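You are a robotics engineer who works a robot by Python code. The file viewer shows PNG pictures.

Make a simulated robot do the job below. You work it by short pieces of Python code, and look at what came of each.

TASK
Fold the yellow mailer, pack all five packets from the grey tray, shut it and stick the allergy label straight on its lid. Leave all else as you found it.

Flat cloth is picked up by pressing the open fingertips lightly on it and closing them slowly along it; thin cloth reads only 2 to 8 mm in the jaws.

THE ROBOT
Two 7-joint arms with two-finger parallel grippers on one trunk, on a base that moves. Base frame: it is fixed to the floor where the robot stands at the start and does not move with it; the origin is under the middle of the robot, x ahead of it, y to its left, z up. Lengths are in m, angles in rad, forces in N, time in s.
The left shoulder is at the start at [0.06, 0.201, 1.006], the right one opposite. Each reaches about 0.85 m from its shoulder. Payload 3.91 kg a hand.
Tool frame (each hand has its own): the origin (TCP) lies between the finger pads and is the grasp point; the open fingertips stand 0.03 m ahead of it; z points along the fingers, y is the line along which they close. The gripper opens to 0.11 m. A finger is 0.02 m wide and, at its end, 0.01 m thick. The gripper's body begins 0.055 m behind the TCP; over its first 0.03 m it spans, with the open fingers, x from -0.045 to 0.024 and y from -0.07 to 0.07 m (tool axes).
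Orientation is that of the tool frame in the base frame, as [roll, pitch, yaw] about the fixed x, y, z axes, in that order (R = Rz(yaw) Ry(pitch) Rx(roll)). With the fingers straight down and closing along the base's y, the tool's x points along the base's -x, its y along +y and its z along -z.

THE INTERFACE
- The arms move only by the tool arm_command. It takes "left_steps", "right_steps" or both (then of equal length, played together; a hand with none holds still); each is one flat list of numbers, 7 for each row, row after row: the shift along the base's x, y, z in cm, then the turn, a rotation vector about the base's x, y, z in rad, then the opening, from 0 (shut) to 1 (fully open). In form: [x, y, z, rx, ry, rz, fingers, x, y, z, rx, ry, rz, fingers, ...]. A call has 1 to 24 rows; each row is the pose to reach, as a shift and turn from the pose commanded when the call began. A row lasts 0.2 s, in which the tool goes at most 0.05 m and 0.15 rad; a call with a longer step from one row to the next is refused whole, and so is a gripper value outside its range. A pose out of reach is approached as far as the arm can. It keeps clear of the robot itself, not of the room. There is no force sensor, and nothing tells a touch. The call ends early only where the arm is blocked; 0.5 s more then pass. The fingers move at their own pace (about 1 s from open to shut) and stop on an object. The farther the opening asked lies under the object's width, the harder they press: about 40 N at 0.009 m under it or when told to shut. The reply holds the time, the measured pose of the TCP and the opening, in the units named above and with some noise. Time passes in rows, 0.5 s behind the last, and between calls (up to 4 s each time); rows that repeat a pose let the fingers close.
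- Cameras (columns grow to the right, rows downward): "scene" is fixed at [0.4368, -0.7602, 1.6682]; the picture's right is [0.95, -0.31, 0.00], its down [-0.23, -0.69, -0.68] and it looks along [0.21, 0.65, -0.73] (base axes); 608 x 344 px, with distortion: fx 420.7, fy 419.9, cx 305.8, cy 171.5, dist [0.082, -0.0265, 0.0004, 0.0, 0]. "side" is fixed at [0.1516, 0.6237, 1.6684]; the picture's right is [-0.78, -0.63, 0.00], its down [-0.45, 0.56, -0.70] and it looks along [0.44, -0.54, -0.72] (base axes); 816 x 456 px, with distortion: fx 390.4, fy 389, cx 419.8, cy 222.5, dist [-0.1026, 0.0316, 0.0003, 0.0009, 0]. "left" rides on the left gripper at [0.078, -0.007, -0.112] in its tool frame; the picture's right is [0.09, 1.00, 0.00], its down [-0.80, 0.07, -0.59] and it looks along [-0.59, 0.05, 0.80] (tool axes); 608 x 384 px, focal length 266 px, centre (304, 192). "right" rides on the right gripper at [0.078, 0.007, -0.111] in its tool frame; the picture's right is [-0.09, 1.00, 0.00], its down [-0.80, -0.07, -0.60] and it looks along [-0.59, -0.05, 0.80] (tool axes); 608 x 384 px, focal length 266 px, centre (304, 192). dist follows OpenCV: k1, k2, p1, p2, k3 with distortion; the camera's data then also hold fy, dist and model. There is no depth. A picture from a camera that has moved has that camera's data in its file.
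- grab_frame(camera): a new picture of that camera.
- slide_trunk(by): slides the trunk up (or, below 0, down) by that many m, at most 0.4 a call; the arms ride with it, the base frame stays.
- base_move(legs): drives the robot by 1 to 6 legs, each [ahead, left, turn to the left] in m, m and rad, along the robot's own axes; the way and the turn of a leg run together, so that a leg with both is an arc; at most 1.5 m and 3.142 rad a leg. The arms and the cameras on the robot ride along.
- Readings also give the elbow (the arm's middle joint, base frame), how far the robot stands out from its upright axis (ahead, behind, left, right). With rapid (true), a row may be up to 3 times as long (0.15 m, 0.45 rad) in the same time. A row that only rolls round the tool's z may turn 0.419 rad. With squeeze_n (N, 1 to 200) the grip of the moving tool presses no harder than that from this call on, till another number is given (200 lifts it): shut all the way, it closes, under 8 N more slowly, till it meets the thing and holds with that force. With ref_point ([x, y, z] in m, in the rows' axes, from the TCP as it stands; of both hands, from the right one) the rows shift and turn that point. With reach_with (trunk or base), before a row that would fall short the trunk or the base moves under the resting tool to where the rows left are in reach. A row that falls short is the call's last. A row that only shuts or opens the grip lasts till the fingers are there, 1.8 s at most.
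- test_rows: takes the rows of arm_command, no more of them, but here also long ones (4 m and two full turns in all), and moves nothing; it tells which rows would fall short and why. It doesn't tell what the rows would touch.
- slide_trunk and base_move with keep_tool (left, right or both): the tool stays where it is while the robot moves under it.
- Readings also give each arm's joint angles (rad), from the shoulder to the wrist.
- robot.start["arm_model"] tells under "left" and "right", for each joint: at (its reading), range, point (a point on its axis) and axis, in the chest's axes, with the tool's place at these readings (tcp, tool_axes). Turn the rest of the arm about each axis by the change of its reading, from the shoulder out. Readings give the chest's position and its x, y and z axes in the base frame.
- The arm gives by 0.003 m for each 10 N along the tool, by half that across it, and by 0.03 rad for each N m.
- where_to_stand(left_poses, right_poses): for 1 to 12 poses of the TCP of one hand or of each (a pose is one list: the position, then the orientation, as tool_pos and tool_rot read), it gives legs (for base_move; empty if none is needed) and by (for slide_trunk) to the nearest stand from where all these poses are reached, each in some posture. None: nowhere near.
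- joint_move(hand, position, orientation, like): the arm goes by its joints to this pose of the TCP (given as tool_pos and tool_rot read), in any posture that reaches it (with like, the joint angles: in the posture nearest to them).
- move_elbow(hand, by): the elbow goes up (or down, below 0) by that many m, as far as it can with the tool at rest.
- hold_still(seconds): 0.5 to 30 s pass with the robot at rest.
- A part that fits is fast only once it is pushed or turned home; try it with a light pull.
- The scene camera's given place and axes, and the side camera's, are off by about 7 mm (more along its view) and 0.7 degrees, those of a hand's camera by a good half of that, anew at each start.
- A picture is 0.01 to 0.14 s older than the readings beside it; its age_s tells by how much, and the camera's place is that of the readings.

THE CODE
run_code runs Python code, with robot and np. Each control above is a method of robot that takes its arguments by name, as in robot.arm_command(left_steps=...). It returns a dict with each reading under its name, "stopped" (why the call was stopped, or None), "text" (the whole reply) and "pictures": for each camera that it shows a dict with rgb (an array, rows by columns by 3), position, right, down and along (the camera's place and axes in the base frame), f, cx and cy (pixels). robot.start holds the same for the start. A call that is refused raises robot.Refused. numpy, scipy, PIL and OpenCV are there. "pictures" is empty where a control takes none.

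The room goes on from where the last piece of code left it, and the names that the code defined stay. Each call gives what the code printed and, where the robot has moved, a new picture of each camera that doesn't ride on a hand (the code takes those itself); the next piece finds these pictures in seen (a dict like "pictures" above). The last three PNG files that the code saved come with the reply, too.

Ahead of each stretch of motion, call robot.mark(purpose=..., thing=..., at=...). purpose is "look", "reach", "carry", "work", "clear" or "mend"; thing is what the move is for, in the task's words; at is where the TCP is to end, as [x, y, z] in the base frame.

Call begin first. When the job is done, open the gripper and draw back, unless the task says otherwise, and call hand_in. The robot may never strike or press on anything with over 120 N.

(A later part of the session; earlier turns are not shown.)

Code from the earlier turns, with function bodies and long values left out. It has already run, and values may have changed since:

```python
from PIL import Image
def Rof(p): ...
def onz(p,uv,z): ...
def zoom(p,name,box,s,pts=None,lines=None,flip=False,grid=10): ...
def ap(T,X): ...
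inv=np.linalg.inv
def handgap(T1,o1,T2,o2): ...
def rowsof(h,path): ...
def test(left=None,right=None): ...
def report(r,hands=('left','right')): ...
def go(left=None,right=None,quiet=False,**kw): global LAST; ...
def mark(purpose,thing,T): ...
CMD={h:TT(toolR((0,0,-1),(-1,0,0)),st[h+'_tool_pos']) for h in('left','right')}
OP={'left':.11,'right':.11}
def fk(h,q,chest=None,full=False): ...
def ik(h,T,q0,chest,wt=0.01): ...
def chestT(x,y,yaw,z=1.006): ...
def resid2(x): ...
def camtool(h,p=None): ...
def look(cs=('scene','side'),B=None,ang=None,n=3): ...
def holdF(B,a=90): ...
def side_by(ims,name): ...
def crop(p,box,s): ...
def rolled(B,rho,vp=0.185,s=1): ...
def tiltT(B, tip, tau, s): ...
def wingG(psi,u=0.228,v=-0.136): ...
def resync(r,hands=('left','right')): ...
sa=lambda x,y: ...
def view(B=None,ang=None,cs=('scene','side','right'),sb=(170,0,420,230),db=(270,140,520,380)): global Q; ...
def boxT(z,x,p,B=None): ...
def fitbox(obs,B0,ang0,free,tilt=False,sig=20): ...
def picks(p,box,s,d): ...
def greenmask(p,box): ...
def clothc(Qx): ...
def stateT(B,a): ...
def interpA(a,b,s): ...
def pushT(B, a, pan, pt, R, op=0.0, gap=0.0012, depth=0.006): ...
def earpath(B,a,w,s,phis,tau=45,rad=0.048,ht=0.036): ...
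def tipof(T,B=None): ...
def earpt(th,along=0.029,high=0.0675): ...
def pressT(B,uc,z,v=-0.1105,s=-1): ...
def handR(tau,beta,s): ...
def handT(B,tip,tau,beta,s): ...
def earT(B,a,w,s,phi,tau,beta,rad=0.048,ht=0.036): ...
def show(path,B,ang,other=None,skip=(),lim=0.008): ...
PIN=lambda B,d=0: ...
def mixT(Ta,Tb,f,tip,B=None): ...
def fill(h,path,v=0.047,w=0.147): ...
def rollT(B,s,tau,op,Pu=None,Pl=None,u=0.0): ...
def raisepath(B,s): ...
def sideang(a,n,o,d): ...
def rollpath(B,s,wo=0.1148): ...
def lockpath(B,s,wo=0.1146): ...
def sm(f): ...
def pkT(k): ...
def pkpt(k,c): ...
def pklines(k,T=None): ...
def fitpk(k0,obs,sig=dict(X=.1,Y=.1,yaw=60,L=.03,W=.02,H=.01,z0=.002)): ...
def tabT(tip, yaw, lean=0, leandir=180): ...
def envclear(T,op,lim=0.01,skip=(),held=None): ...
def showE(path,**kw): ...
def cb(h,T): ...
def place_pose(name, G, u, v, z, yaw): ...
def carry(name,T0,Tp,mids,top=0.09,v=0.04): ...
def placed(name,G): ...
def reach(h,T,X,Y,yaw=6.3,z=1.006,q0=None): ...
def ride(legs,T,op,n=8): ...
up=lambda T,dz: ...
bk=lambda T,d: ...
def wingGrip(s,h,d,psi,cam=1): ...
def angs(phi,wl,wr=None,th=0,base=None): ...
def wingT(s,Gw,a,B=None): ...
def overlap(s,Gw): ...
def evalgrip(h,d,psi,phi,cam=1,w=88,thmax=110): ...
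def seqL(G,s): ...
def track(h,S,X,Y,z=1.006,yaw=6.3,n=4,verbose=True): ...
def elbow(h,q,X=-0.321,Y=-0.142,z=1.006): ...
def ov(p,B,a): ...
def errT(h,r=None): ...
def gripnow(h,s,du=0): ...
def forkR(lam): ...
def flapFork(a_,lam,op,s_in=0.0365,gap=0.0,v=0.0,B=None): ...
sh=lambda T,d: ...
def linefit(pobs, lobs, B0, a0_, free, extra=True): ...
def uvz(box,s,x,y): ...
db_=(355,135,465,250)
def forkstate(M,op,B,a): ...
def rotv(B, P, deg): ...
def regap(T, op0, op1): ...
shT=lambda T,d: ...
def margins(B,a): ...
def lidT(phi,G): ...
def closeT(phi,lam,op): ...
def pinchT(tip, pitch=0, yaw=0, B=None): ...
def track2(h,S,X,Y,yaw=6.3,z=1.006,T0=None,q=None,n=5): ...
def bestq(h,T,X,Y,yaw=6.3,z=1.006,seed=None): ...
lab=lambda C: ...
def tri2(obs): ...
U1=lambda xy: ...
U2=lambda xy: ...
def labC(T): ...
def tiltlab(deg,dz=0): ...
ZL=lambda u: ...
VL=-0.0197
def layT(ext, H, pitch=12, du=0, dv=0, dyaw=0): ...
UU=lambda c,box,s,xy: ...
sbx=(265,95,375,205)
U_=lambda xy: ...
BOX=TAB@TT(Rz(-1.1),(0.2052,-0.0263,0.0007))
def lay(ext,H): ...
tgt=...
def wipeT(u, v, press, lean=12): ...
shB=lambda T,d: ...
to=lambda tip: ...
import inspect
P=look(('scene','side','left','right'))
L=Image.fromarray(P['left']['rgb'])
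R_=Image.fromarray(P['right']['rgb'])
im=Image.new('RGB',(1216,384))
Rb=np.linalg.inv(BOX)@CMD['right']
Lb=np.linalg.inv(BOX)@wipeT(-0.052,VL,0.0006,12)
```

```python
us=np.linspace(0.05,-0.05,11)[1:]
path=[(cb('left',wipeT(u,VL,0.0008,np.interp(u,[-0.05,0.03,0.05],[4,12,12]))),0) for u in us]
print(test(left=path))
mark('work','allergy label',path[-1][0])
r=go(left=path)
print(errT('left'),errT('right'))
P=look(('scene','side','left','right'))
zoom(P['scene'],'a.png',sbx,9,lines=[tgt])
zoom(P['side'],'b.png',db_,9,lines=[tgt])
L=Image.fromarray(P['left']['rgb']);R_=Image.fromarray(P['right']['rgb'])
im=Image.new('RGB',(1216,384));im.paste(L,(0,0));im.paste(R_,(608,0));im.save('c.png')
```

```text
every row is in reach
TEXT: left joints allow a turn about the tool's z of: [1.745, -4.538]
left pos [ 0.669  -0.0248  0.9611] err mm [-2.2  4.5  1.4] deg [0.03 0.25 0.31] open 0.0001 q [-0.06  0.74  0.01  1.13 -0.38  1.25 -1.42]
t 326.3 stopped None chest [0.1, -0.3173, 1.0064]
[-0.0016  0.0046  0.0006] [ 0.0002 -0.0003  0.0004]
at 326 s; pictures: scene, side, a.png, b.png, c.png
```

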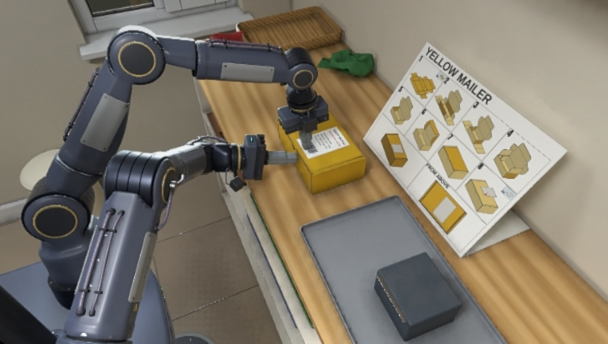

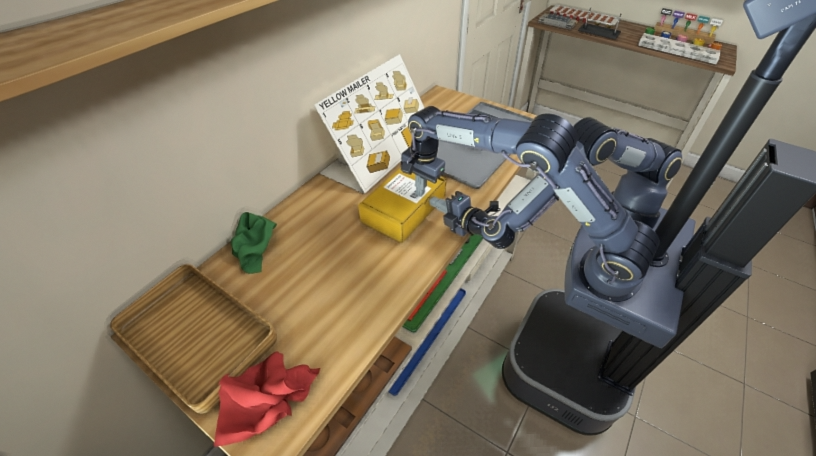

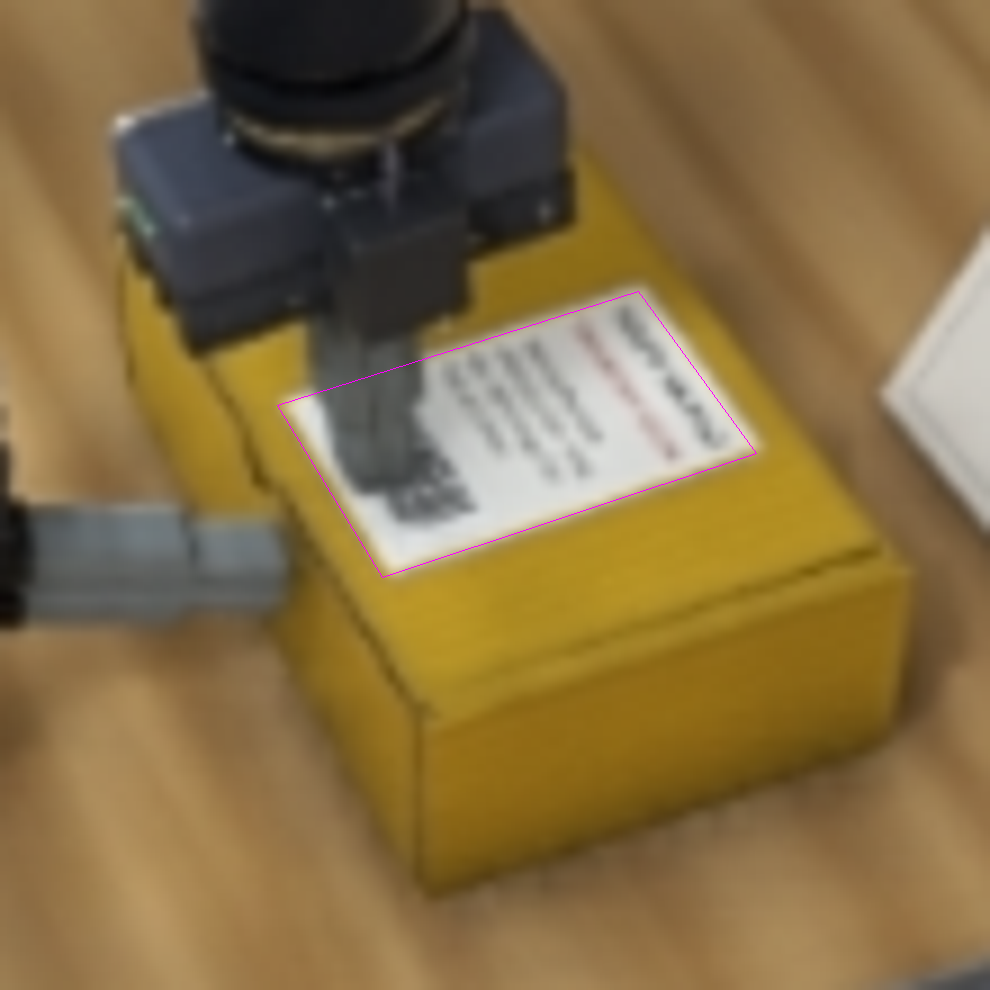

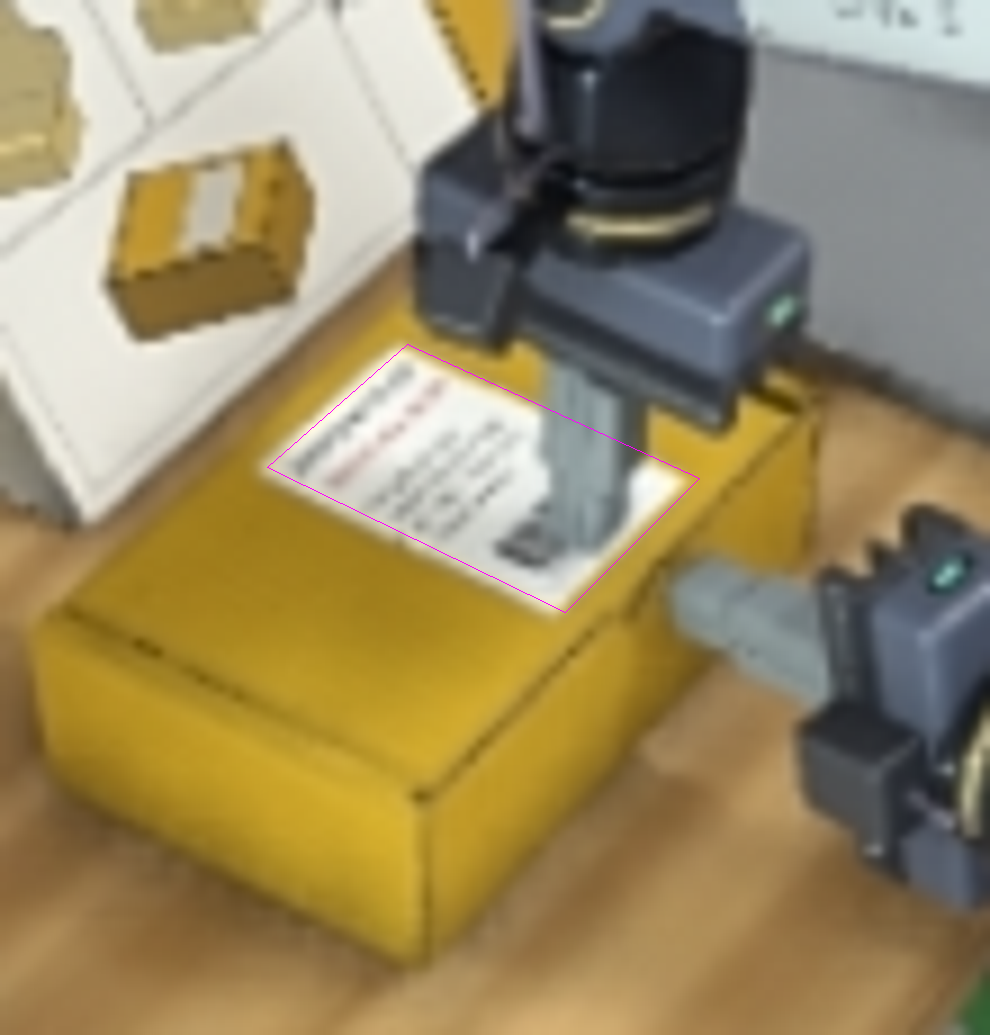

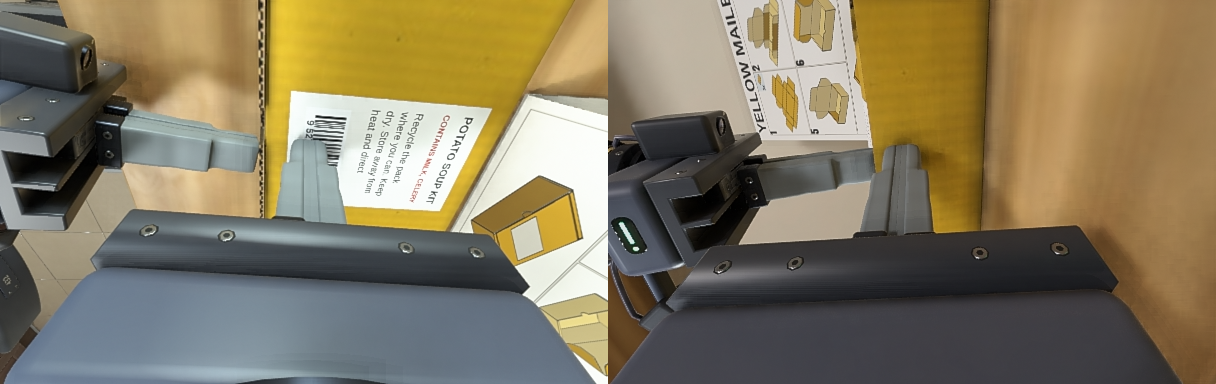

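```python
E=[camtool('left')[:3,3]-CMD['left'][:3,3] for _ in range(12)]
print(np.round(np.mean(E,0)*1e3,2),np.round(np.std(E,0)*1e3,2))
E=[camtool('right')[:3,3]-CMD['right'][:3,3] for _ in range(12)]
print(np.round(np.mean(E,0)*1e3,2),np.round(np.std(E,0)*1e3,2))
r_=robot.grab_frame(camera='left'); print([k for k in r_.keys()])
zoom(P['left'],'a.png',(180,0,520,260),3.5)
zoom(P['right'],'b.png',(200,0,420,260),4)
```

```text
[-1.04  4.71 -0.18] [0. 0. 0.]
[-0.09  0.2   0.2 ] [0. 0. 0.]
['stopped', 'text', 'taken', 'pictures']
at 326 s; pictures: a.png, b.png
```

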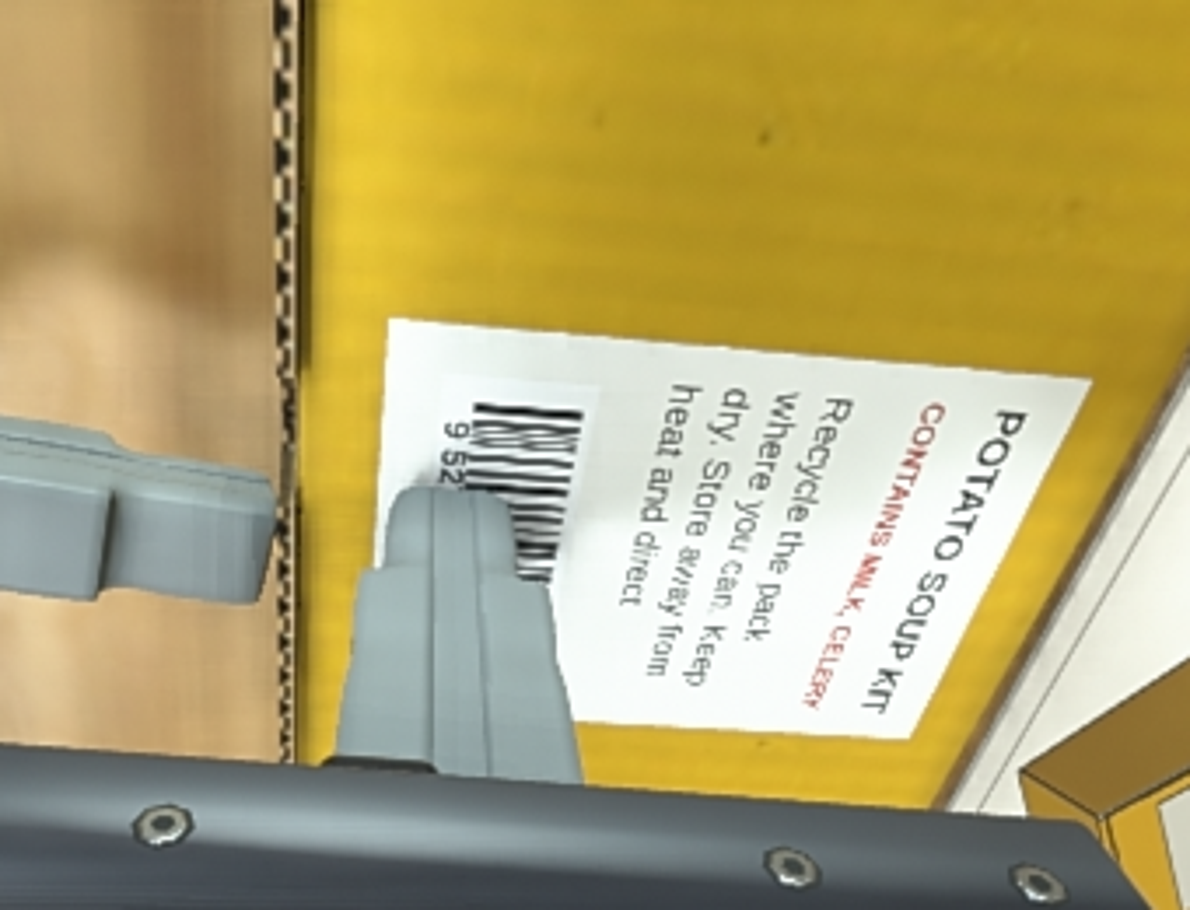

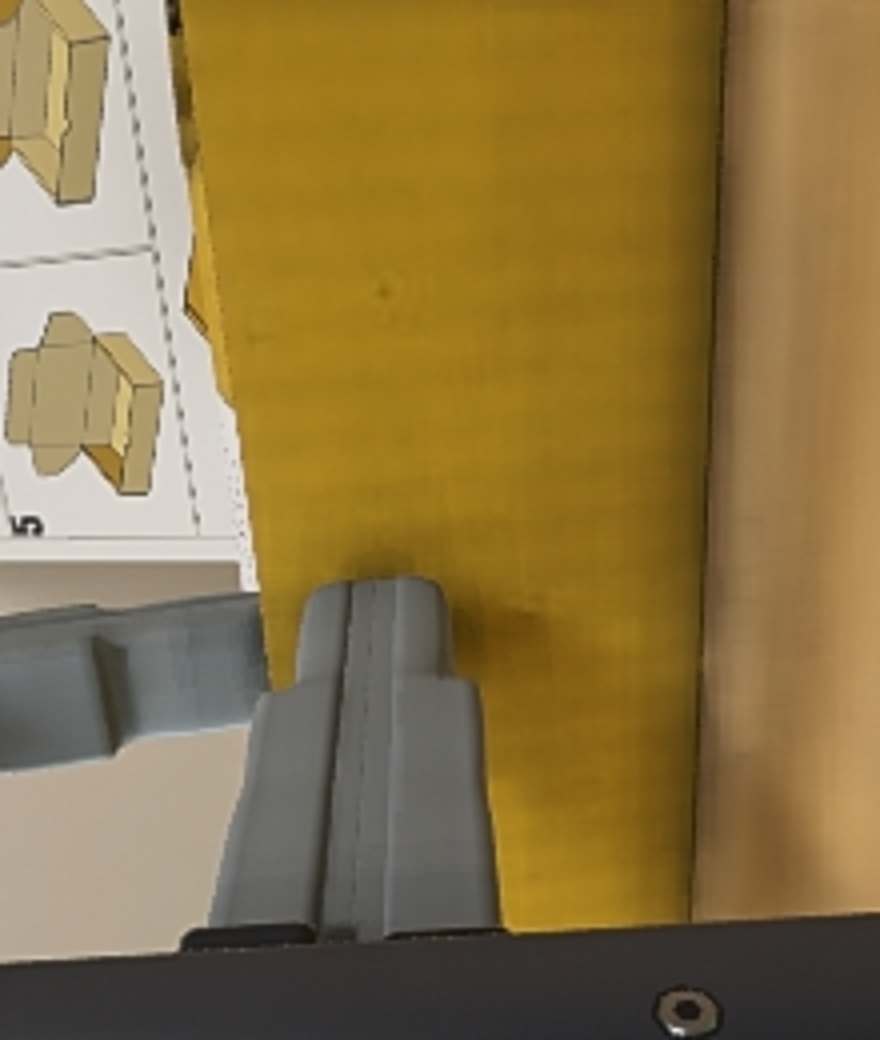

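```python
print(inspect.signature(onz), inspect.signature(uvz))
bx=(180,0,520,260)
for nm,(x,y),u in (('near-R',(390,318),-0.055),('far-R',(1092,380),0.06),('far-L',(910,739),0.06),('wall top',(288,300),-0.07),('wall top',(288,700),-0.07),('lid back',(1150,420),0.07)):
    uv=uvz(bx,3.5,x,y)
    p=P['left']; d=Rof(p).T@np.array([(uv[0]-p['cx'])/p['f'],(uv[1]-p['cy'])/p['f'],1.])
    Bi=inv(BOX); o=ap(Bi,p['position']); d=Bi[:3,:3]@d
    z=ZL(u)-0.0007 if 'wall' not in nm else 0.0715
    print(nm,np.round(o+d*(z-o[2])/d[2],4))
zoom(P['left'],'a.png',(320,85,440,225),8)
zoom(P['side'],'b.png',(380,170,440,210),18)
```

```text
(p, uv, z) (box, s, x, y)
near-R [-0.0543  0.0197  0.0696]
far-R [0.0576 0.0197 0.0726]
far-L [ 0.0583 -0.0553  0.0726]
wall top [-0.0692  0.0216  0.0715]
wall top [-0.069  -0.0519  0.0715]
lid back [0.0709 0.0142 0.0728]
at 326 s; pictures: a.png, b.png
```

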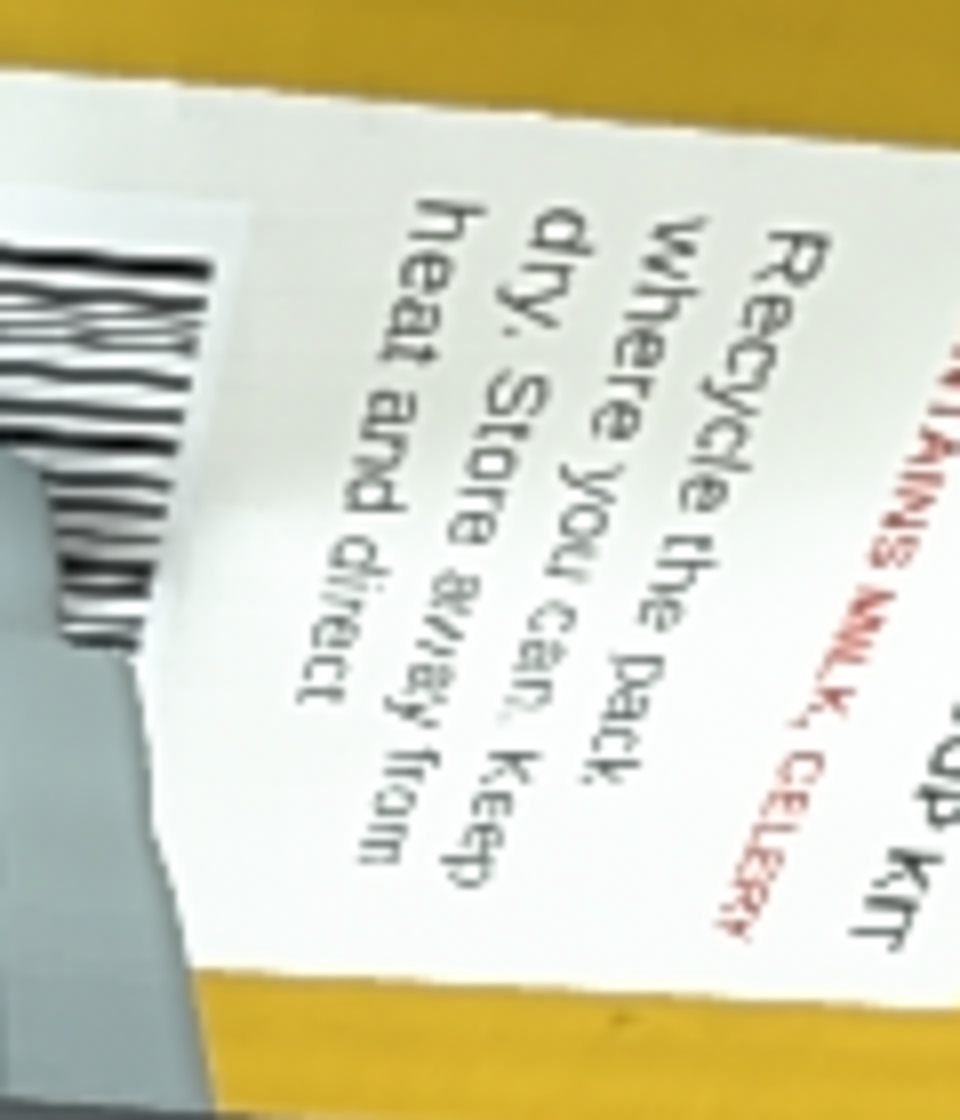

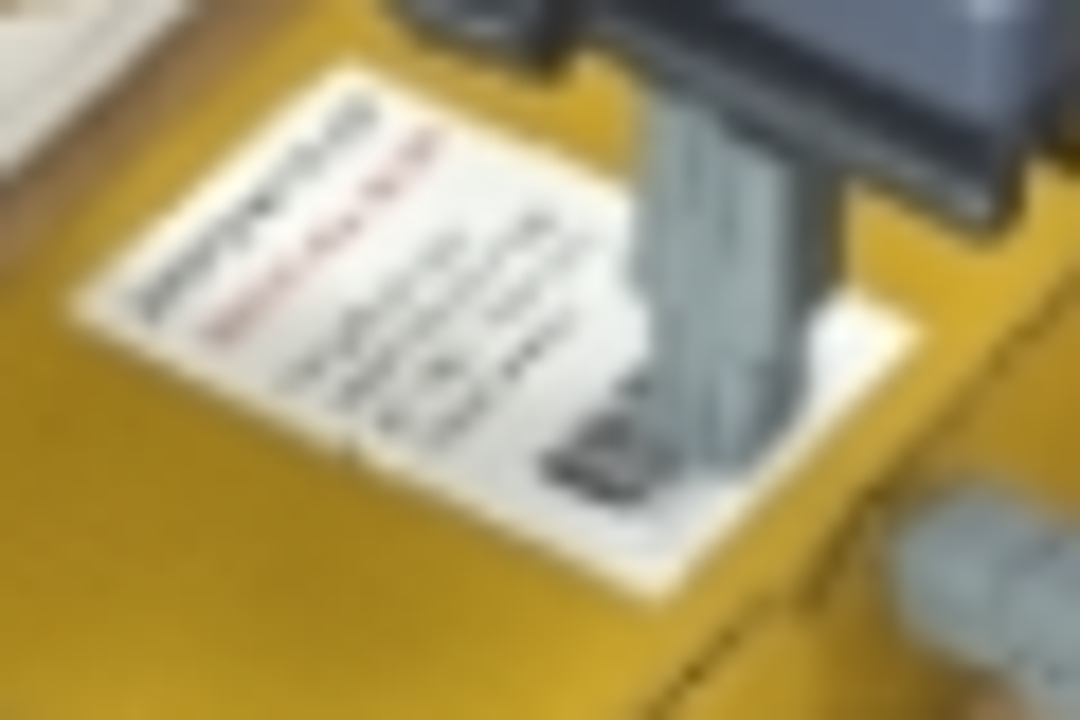

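```python
def ln(u): return float(np.interp(u,[-0.05,0.03,0.05],[4,12,13]))
def stroke(v0,v1):
    keys=[(-0.047,v0+(v1-v0)*0.1,-0.007),(-0.02,v0+(v1-v0)*0.5,-0.014),(0.015,v0+(v1-v0)*0.9,-0.014),(0.042,v1,-0.008),(0.049,v1,-0.002),(0.049,v1,0.0012)]
    keys+=[(u,v1,float(np.interp(u,[-0.05,0.05],[0.0024,0.0012]))) for u in (0.04,0.025,0.01,-0.005,-0.02,-0.034,-0.045,-0.051)]
    return [(cb('left',wipeT(u,v,p,ln(u))),0) for u,v,p in keys]
p1=stroke(VL,VL+0.024); p2=stroke(VL+0.024,VL-0.024)
print(test(left=p1)); 
mark('work','allergy label',p1[-1][0])
r=go(left=p1)
print(errT('left'),errT('right'))
print(test(left=p2))
P=look(('scene','side','left'))
zoom(P['scene'],'a.png',sbx,9,lines=[tgt])
zoom(P['side'],'b.png',db_,9,lines=[tgt])
zoom(P['left'],'c.png',(180,0,520,260),3.5)
```

```text
every row is in reach
TEXT: left joints allow a turn about the tool's z of: [1.745, -4.887]
left pos [ 0.6663 -0.0015  0.9613] err mm [-1.7  4.   3.2] deg [-0.17 -0.06  0.03] open 0.0001 q [-0.01  0.72  0.01  1.13 -0.38  1.24 -1.47]
t 329.6 stopped None chest [0.1001, -0.3174, 1.0065]
[-0.0013  0.0042  0.0024] [-0.0007 -0.0019 -0.0002]
every row is in reach
at 330 s; pictures: scene, side, a.png, b.png, c.png
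```

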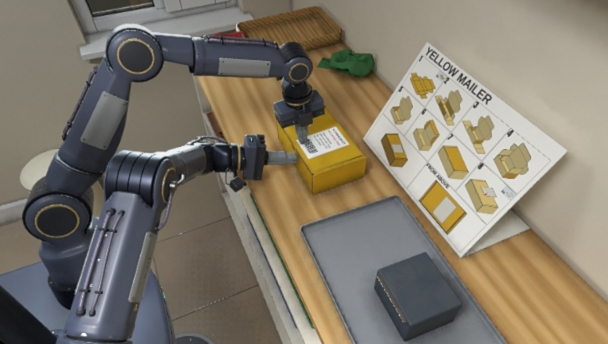

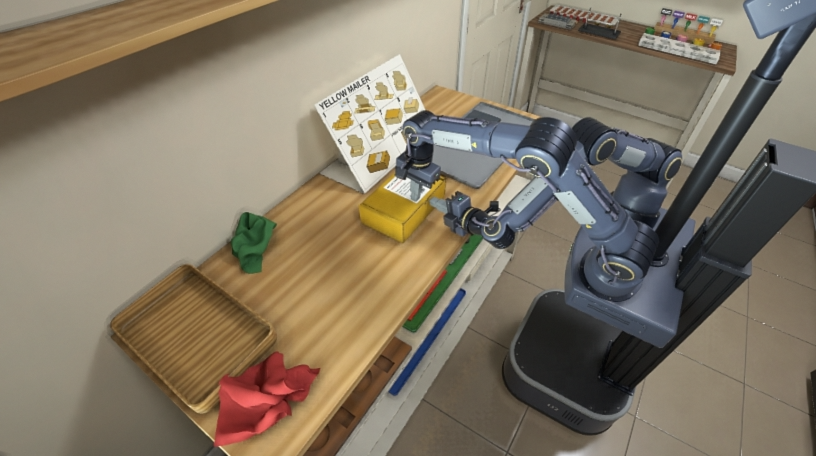

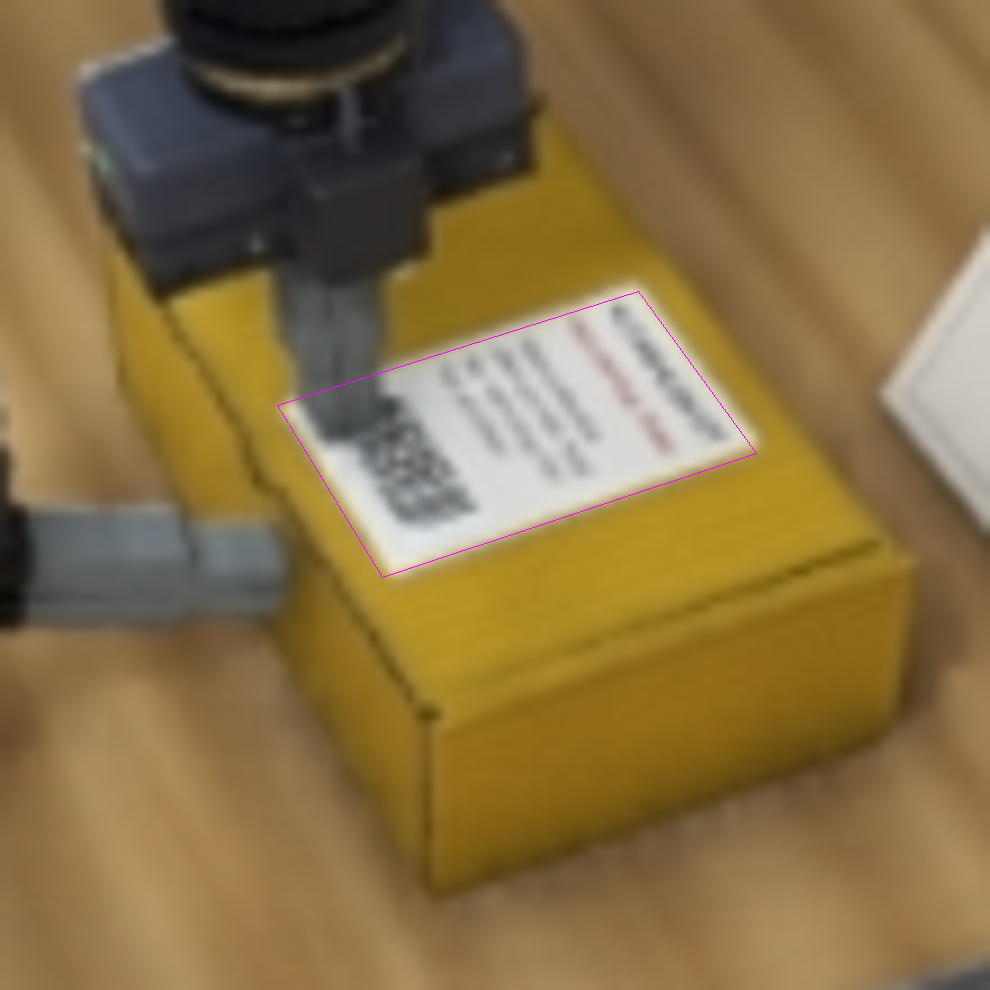

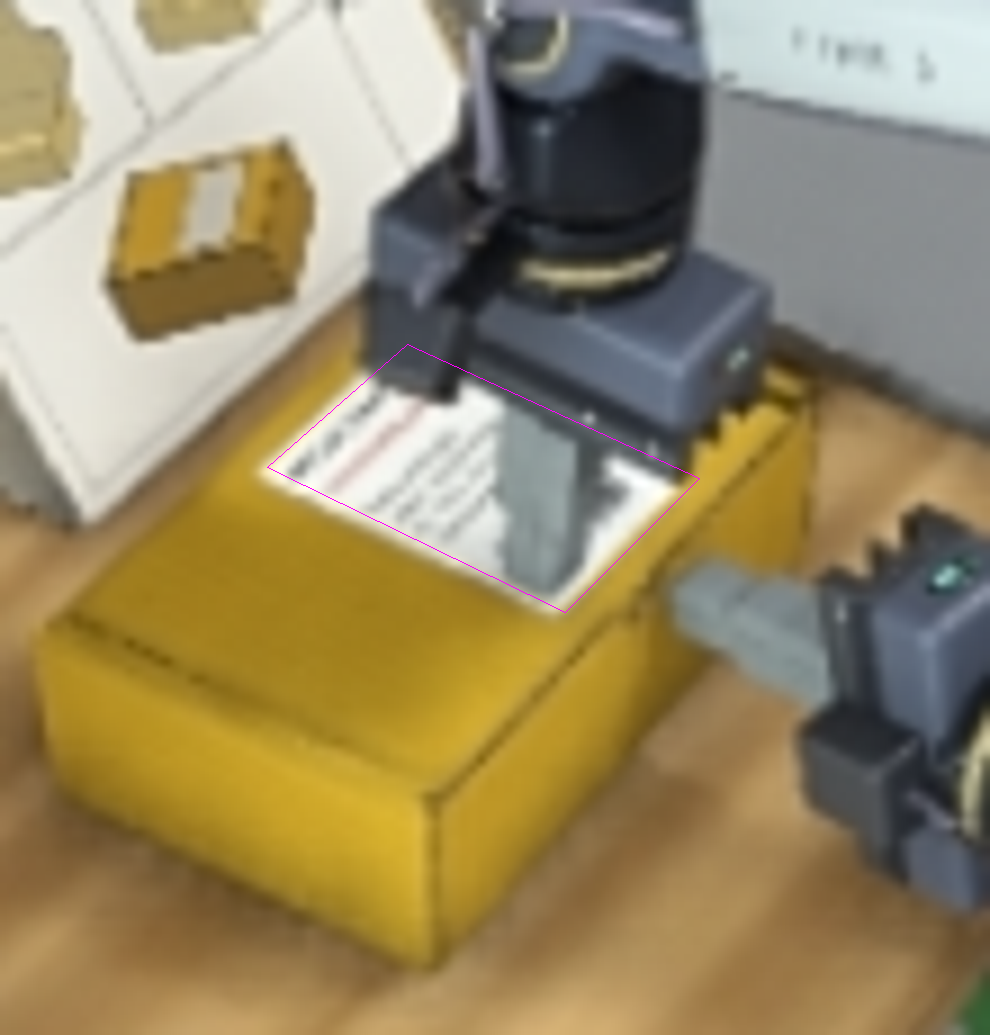

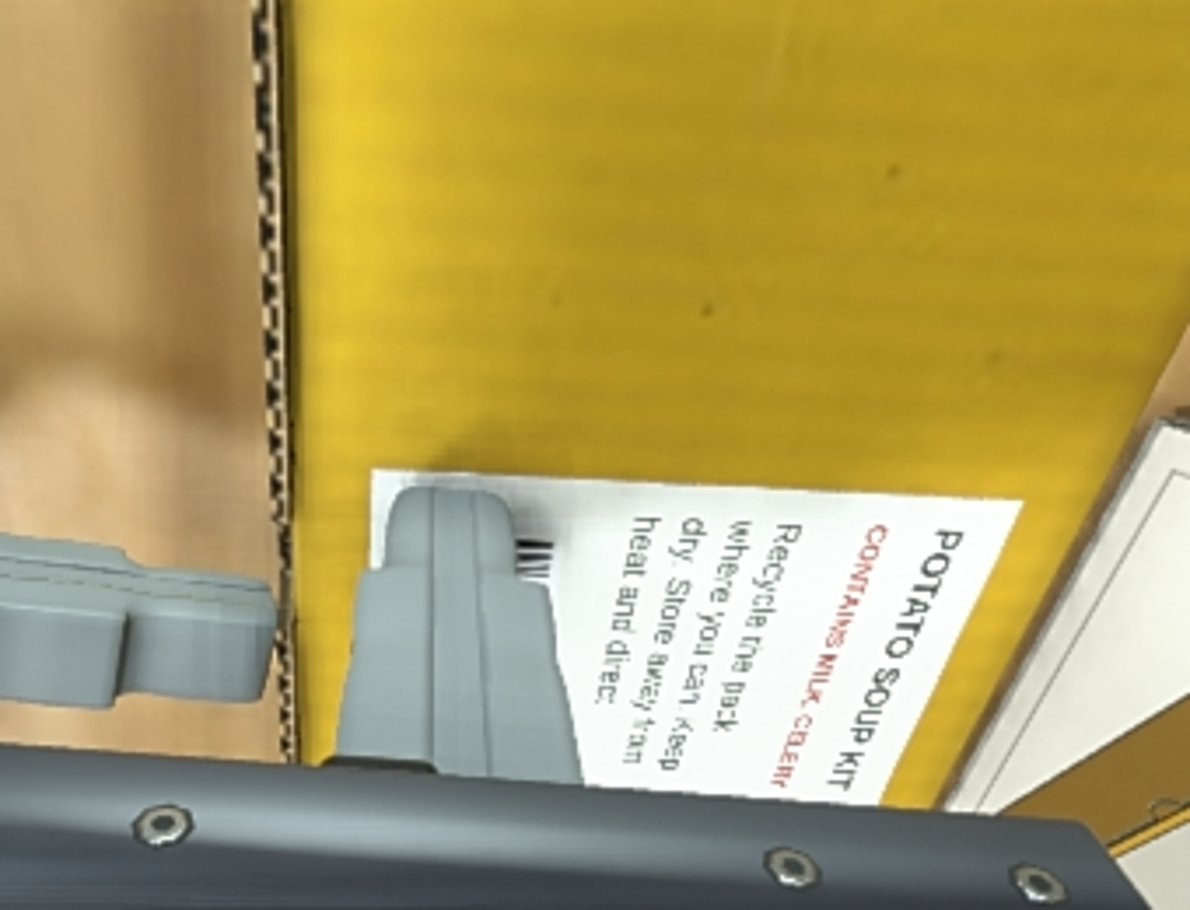

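```python
mark('work','allergy label',p2[-1][0])
r=go(left=p2)
print(errT('left'),errT('right'))
P=look(('scene','side','left','right'))
zoom(P['scene'],'a.png',sbx,9,lines=[tgt])
zoom(P['side'],'b.png',db_,9,lines=[tgt])
zoom(P['left'],'c.png',(180,0,520,260),3.5)
```

```text
TEXT: left joints allow a turn about the tool's z of: [1.745, -4.189]
left pos [ 0.6726 -0.0489  0.9616] err mm [0.2 4.4 3.5] deg [ 0.01 -0.16  0.37] open 0.0001 q [-0.09  0.75  0.02  1.14 -0.39  1.24 -1.37]
t 332.8 stopped None chest [0.1001, -0.3174, 1.0065]
[0.0009 0.004  0.0026] [-0.0008 -0.0014  0.0002]
at 333 s; pictures: scene, side, a.png, b.png, c.png
```

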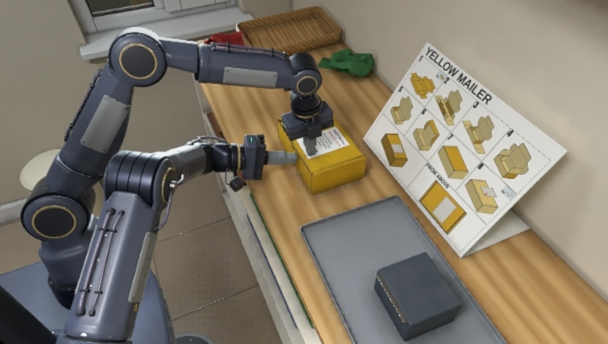

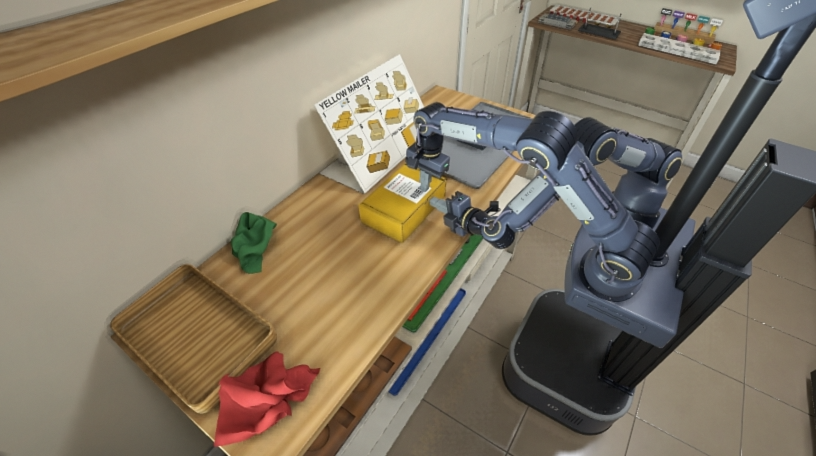

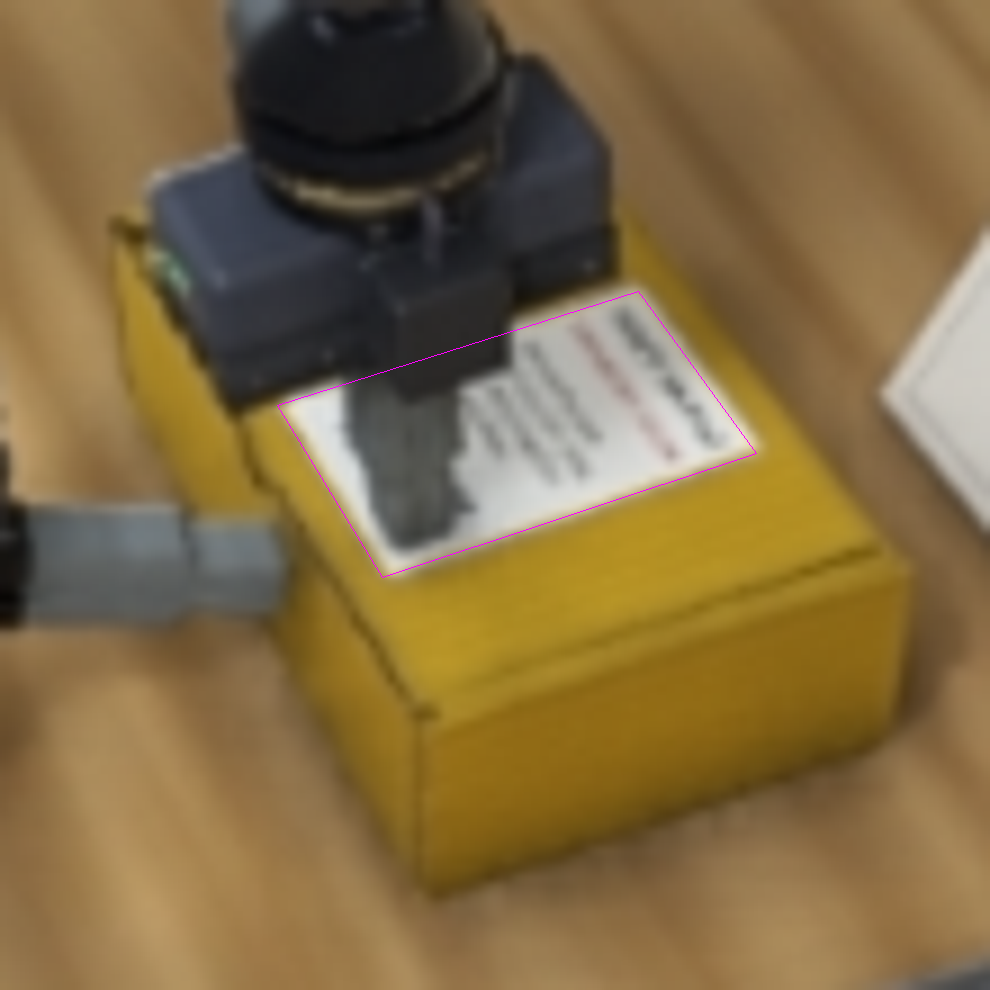

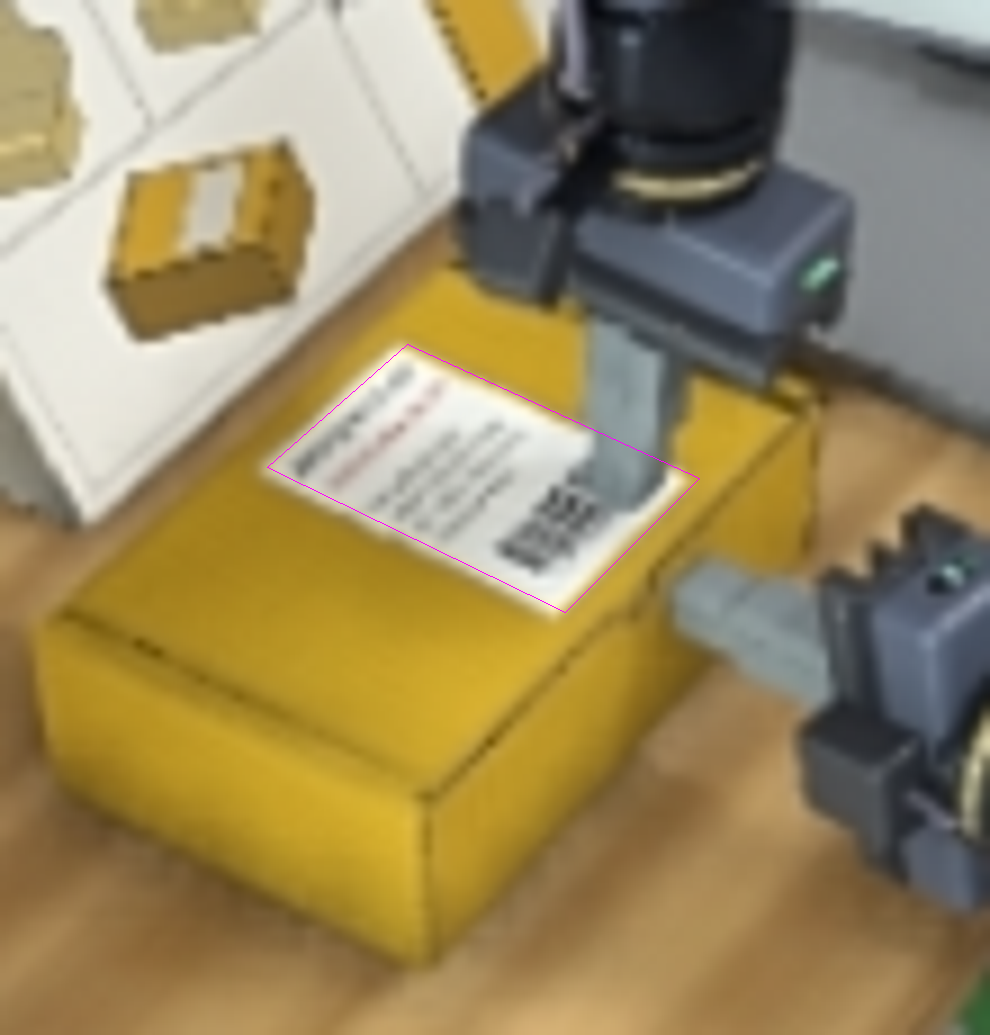

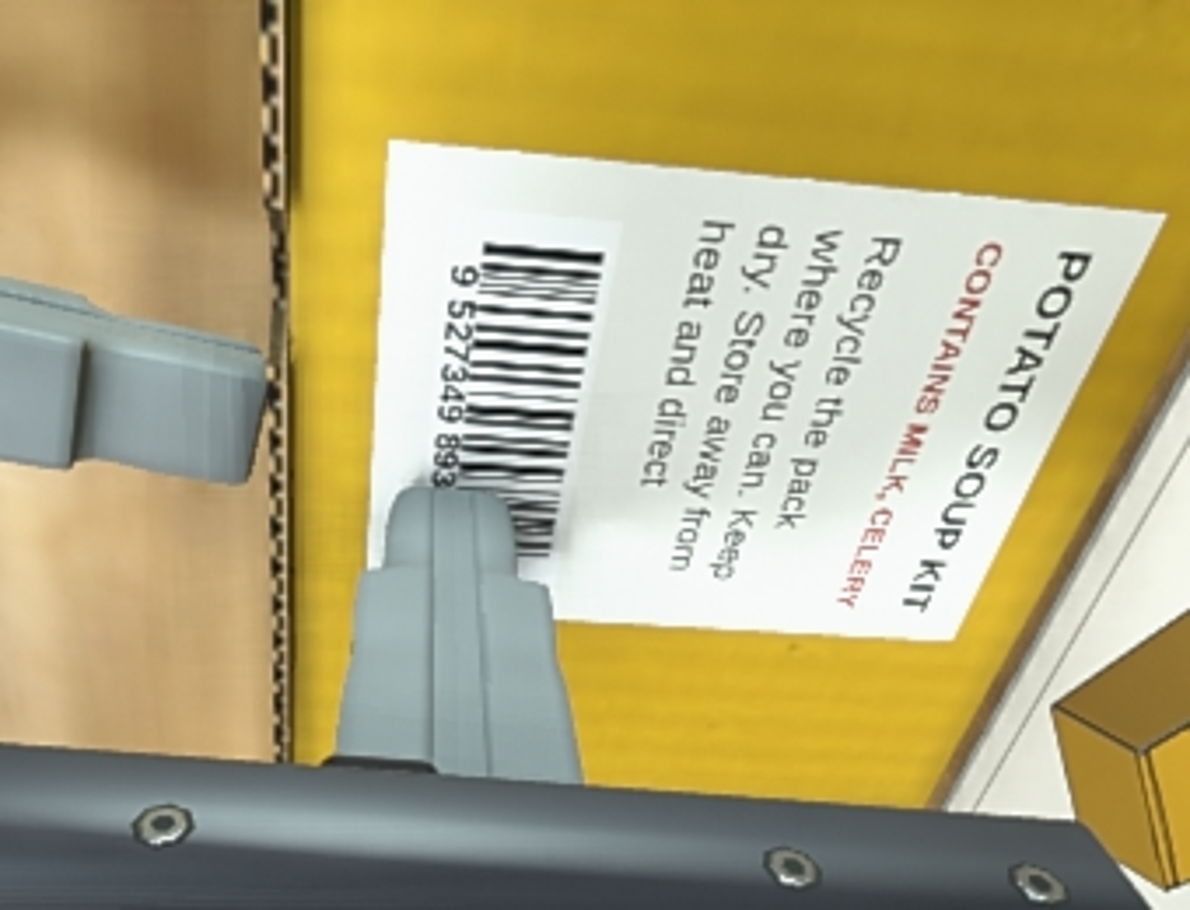

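```python
L0,R0=CMD['left'],CMD['right']
pl=[(shB(L0,(0,0,0.012)),0),(shB(L0,(0,0.003,0.04)),0.0),(shB(L0,(0.0,0.01,0.07)),0.03),(shB(L0,(-0.003,0.02,0.095)),0.06),(shB(L0,(-0.006,0.028,0.11)),0.09)]
pr=[(shB(R0,(-0.002,0,0)),0),(shB(R0,(-0.008,0,0.0)),0),(shB(R0,(-0.018,0,0.002)),0),(shB(R0,(-0.028,-0.003,0.006)),0),(shB(R0,(-0.036,-0.006,0.011)),0)]
print(test(left=pl,right=pr))
mark('clear','yellow mailer',pl[-1][0])
r=go(left=pl,right=pr)
P=look(('scene','side','left','right'))
zoom(P['scene'],'a.png',sbx,9)
zoom(P['side'],'b.png',db_,9)
L=Image.fromarray(P['left']['rgb']).resize((1216,768),Image.BICUBIC);R_=Image.fromarray(P['right']['rgb'])
L.save('c.png')
```

```text
every row is in reach
TEXT: left joints allow a turn about the tool's z of: [1.571, -4.712] | right joints allow a turn about the tool's z of: [2.443, -3.491]
left pos [ 0.6632 -0.0212  1.0684] err mm [-0.7  4.7  0.3] deg [0.16 0.14 0.03] open 0.0892 q [-0.11  0.67  0.03  0.92 -0.38  1.54 -1.46]
right pos [ 0.5755 -0.0446  0.9318] err mm [-0.6 -1.2  0.3] deg [0.   0.15 0.27] open 0.0001 q [-1.1   1.35 -0.09  1.23 -1.64  1.3   0.63]
t 334.2 stopped None chest [0.1002, -0.3172, 1.0064]
at 334 s; pictures: scene, side, a.png, b.png, c.png
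```

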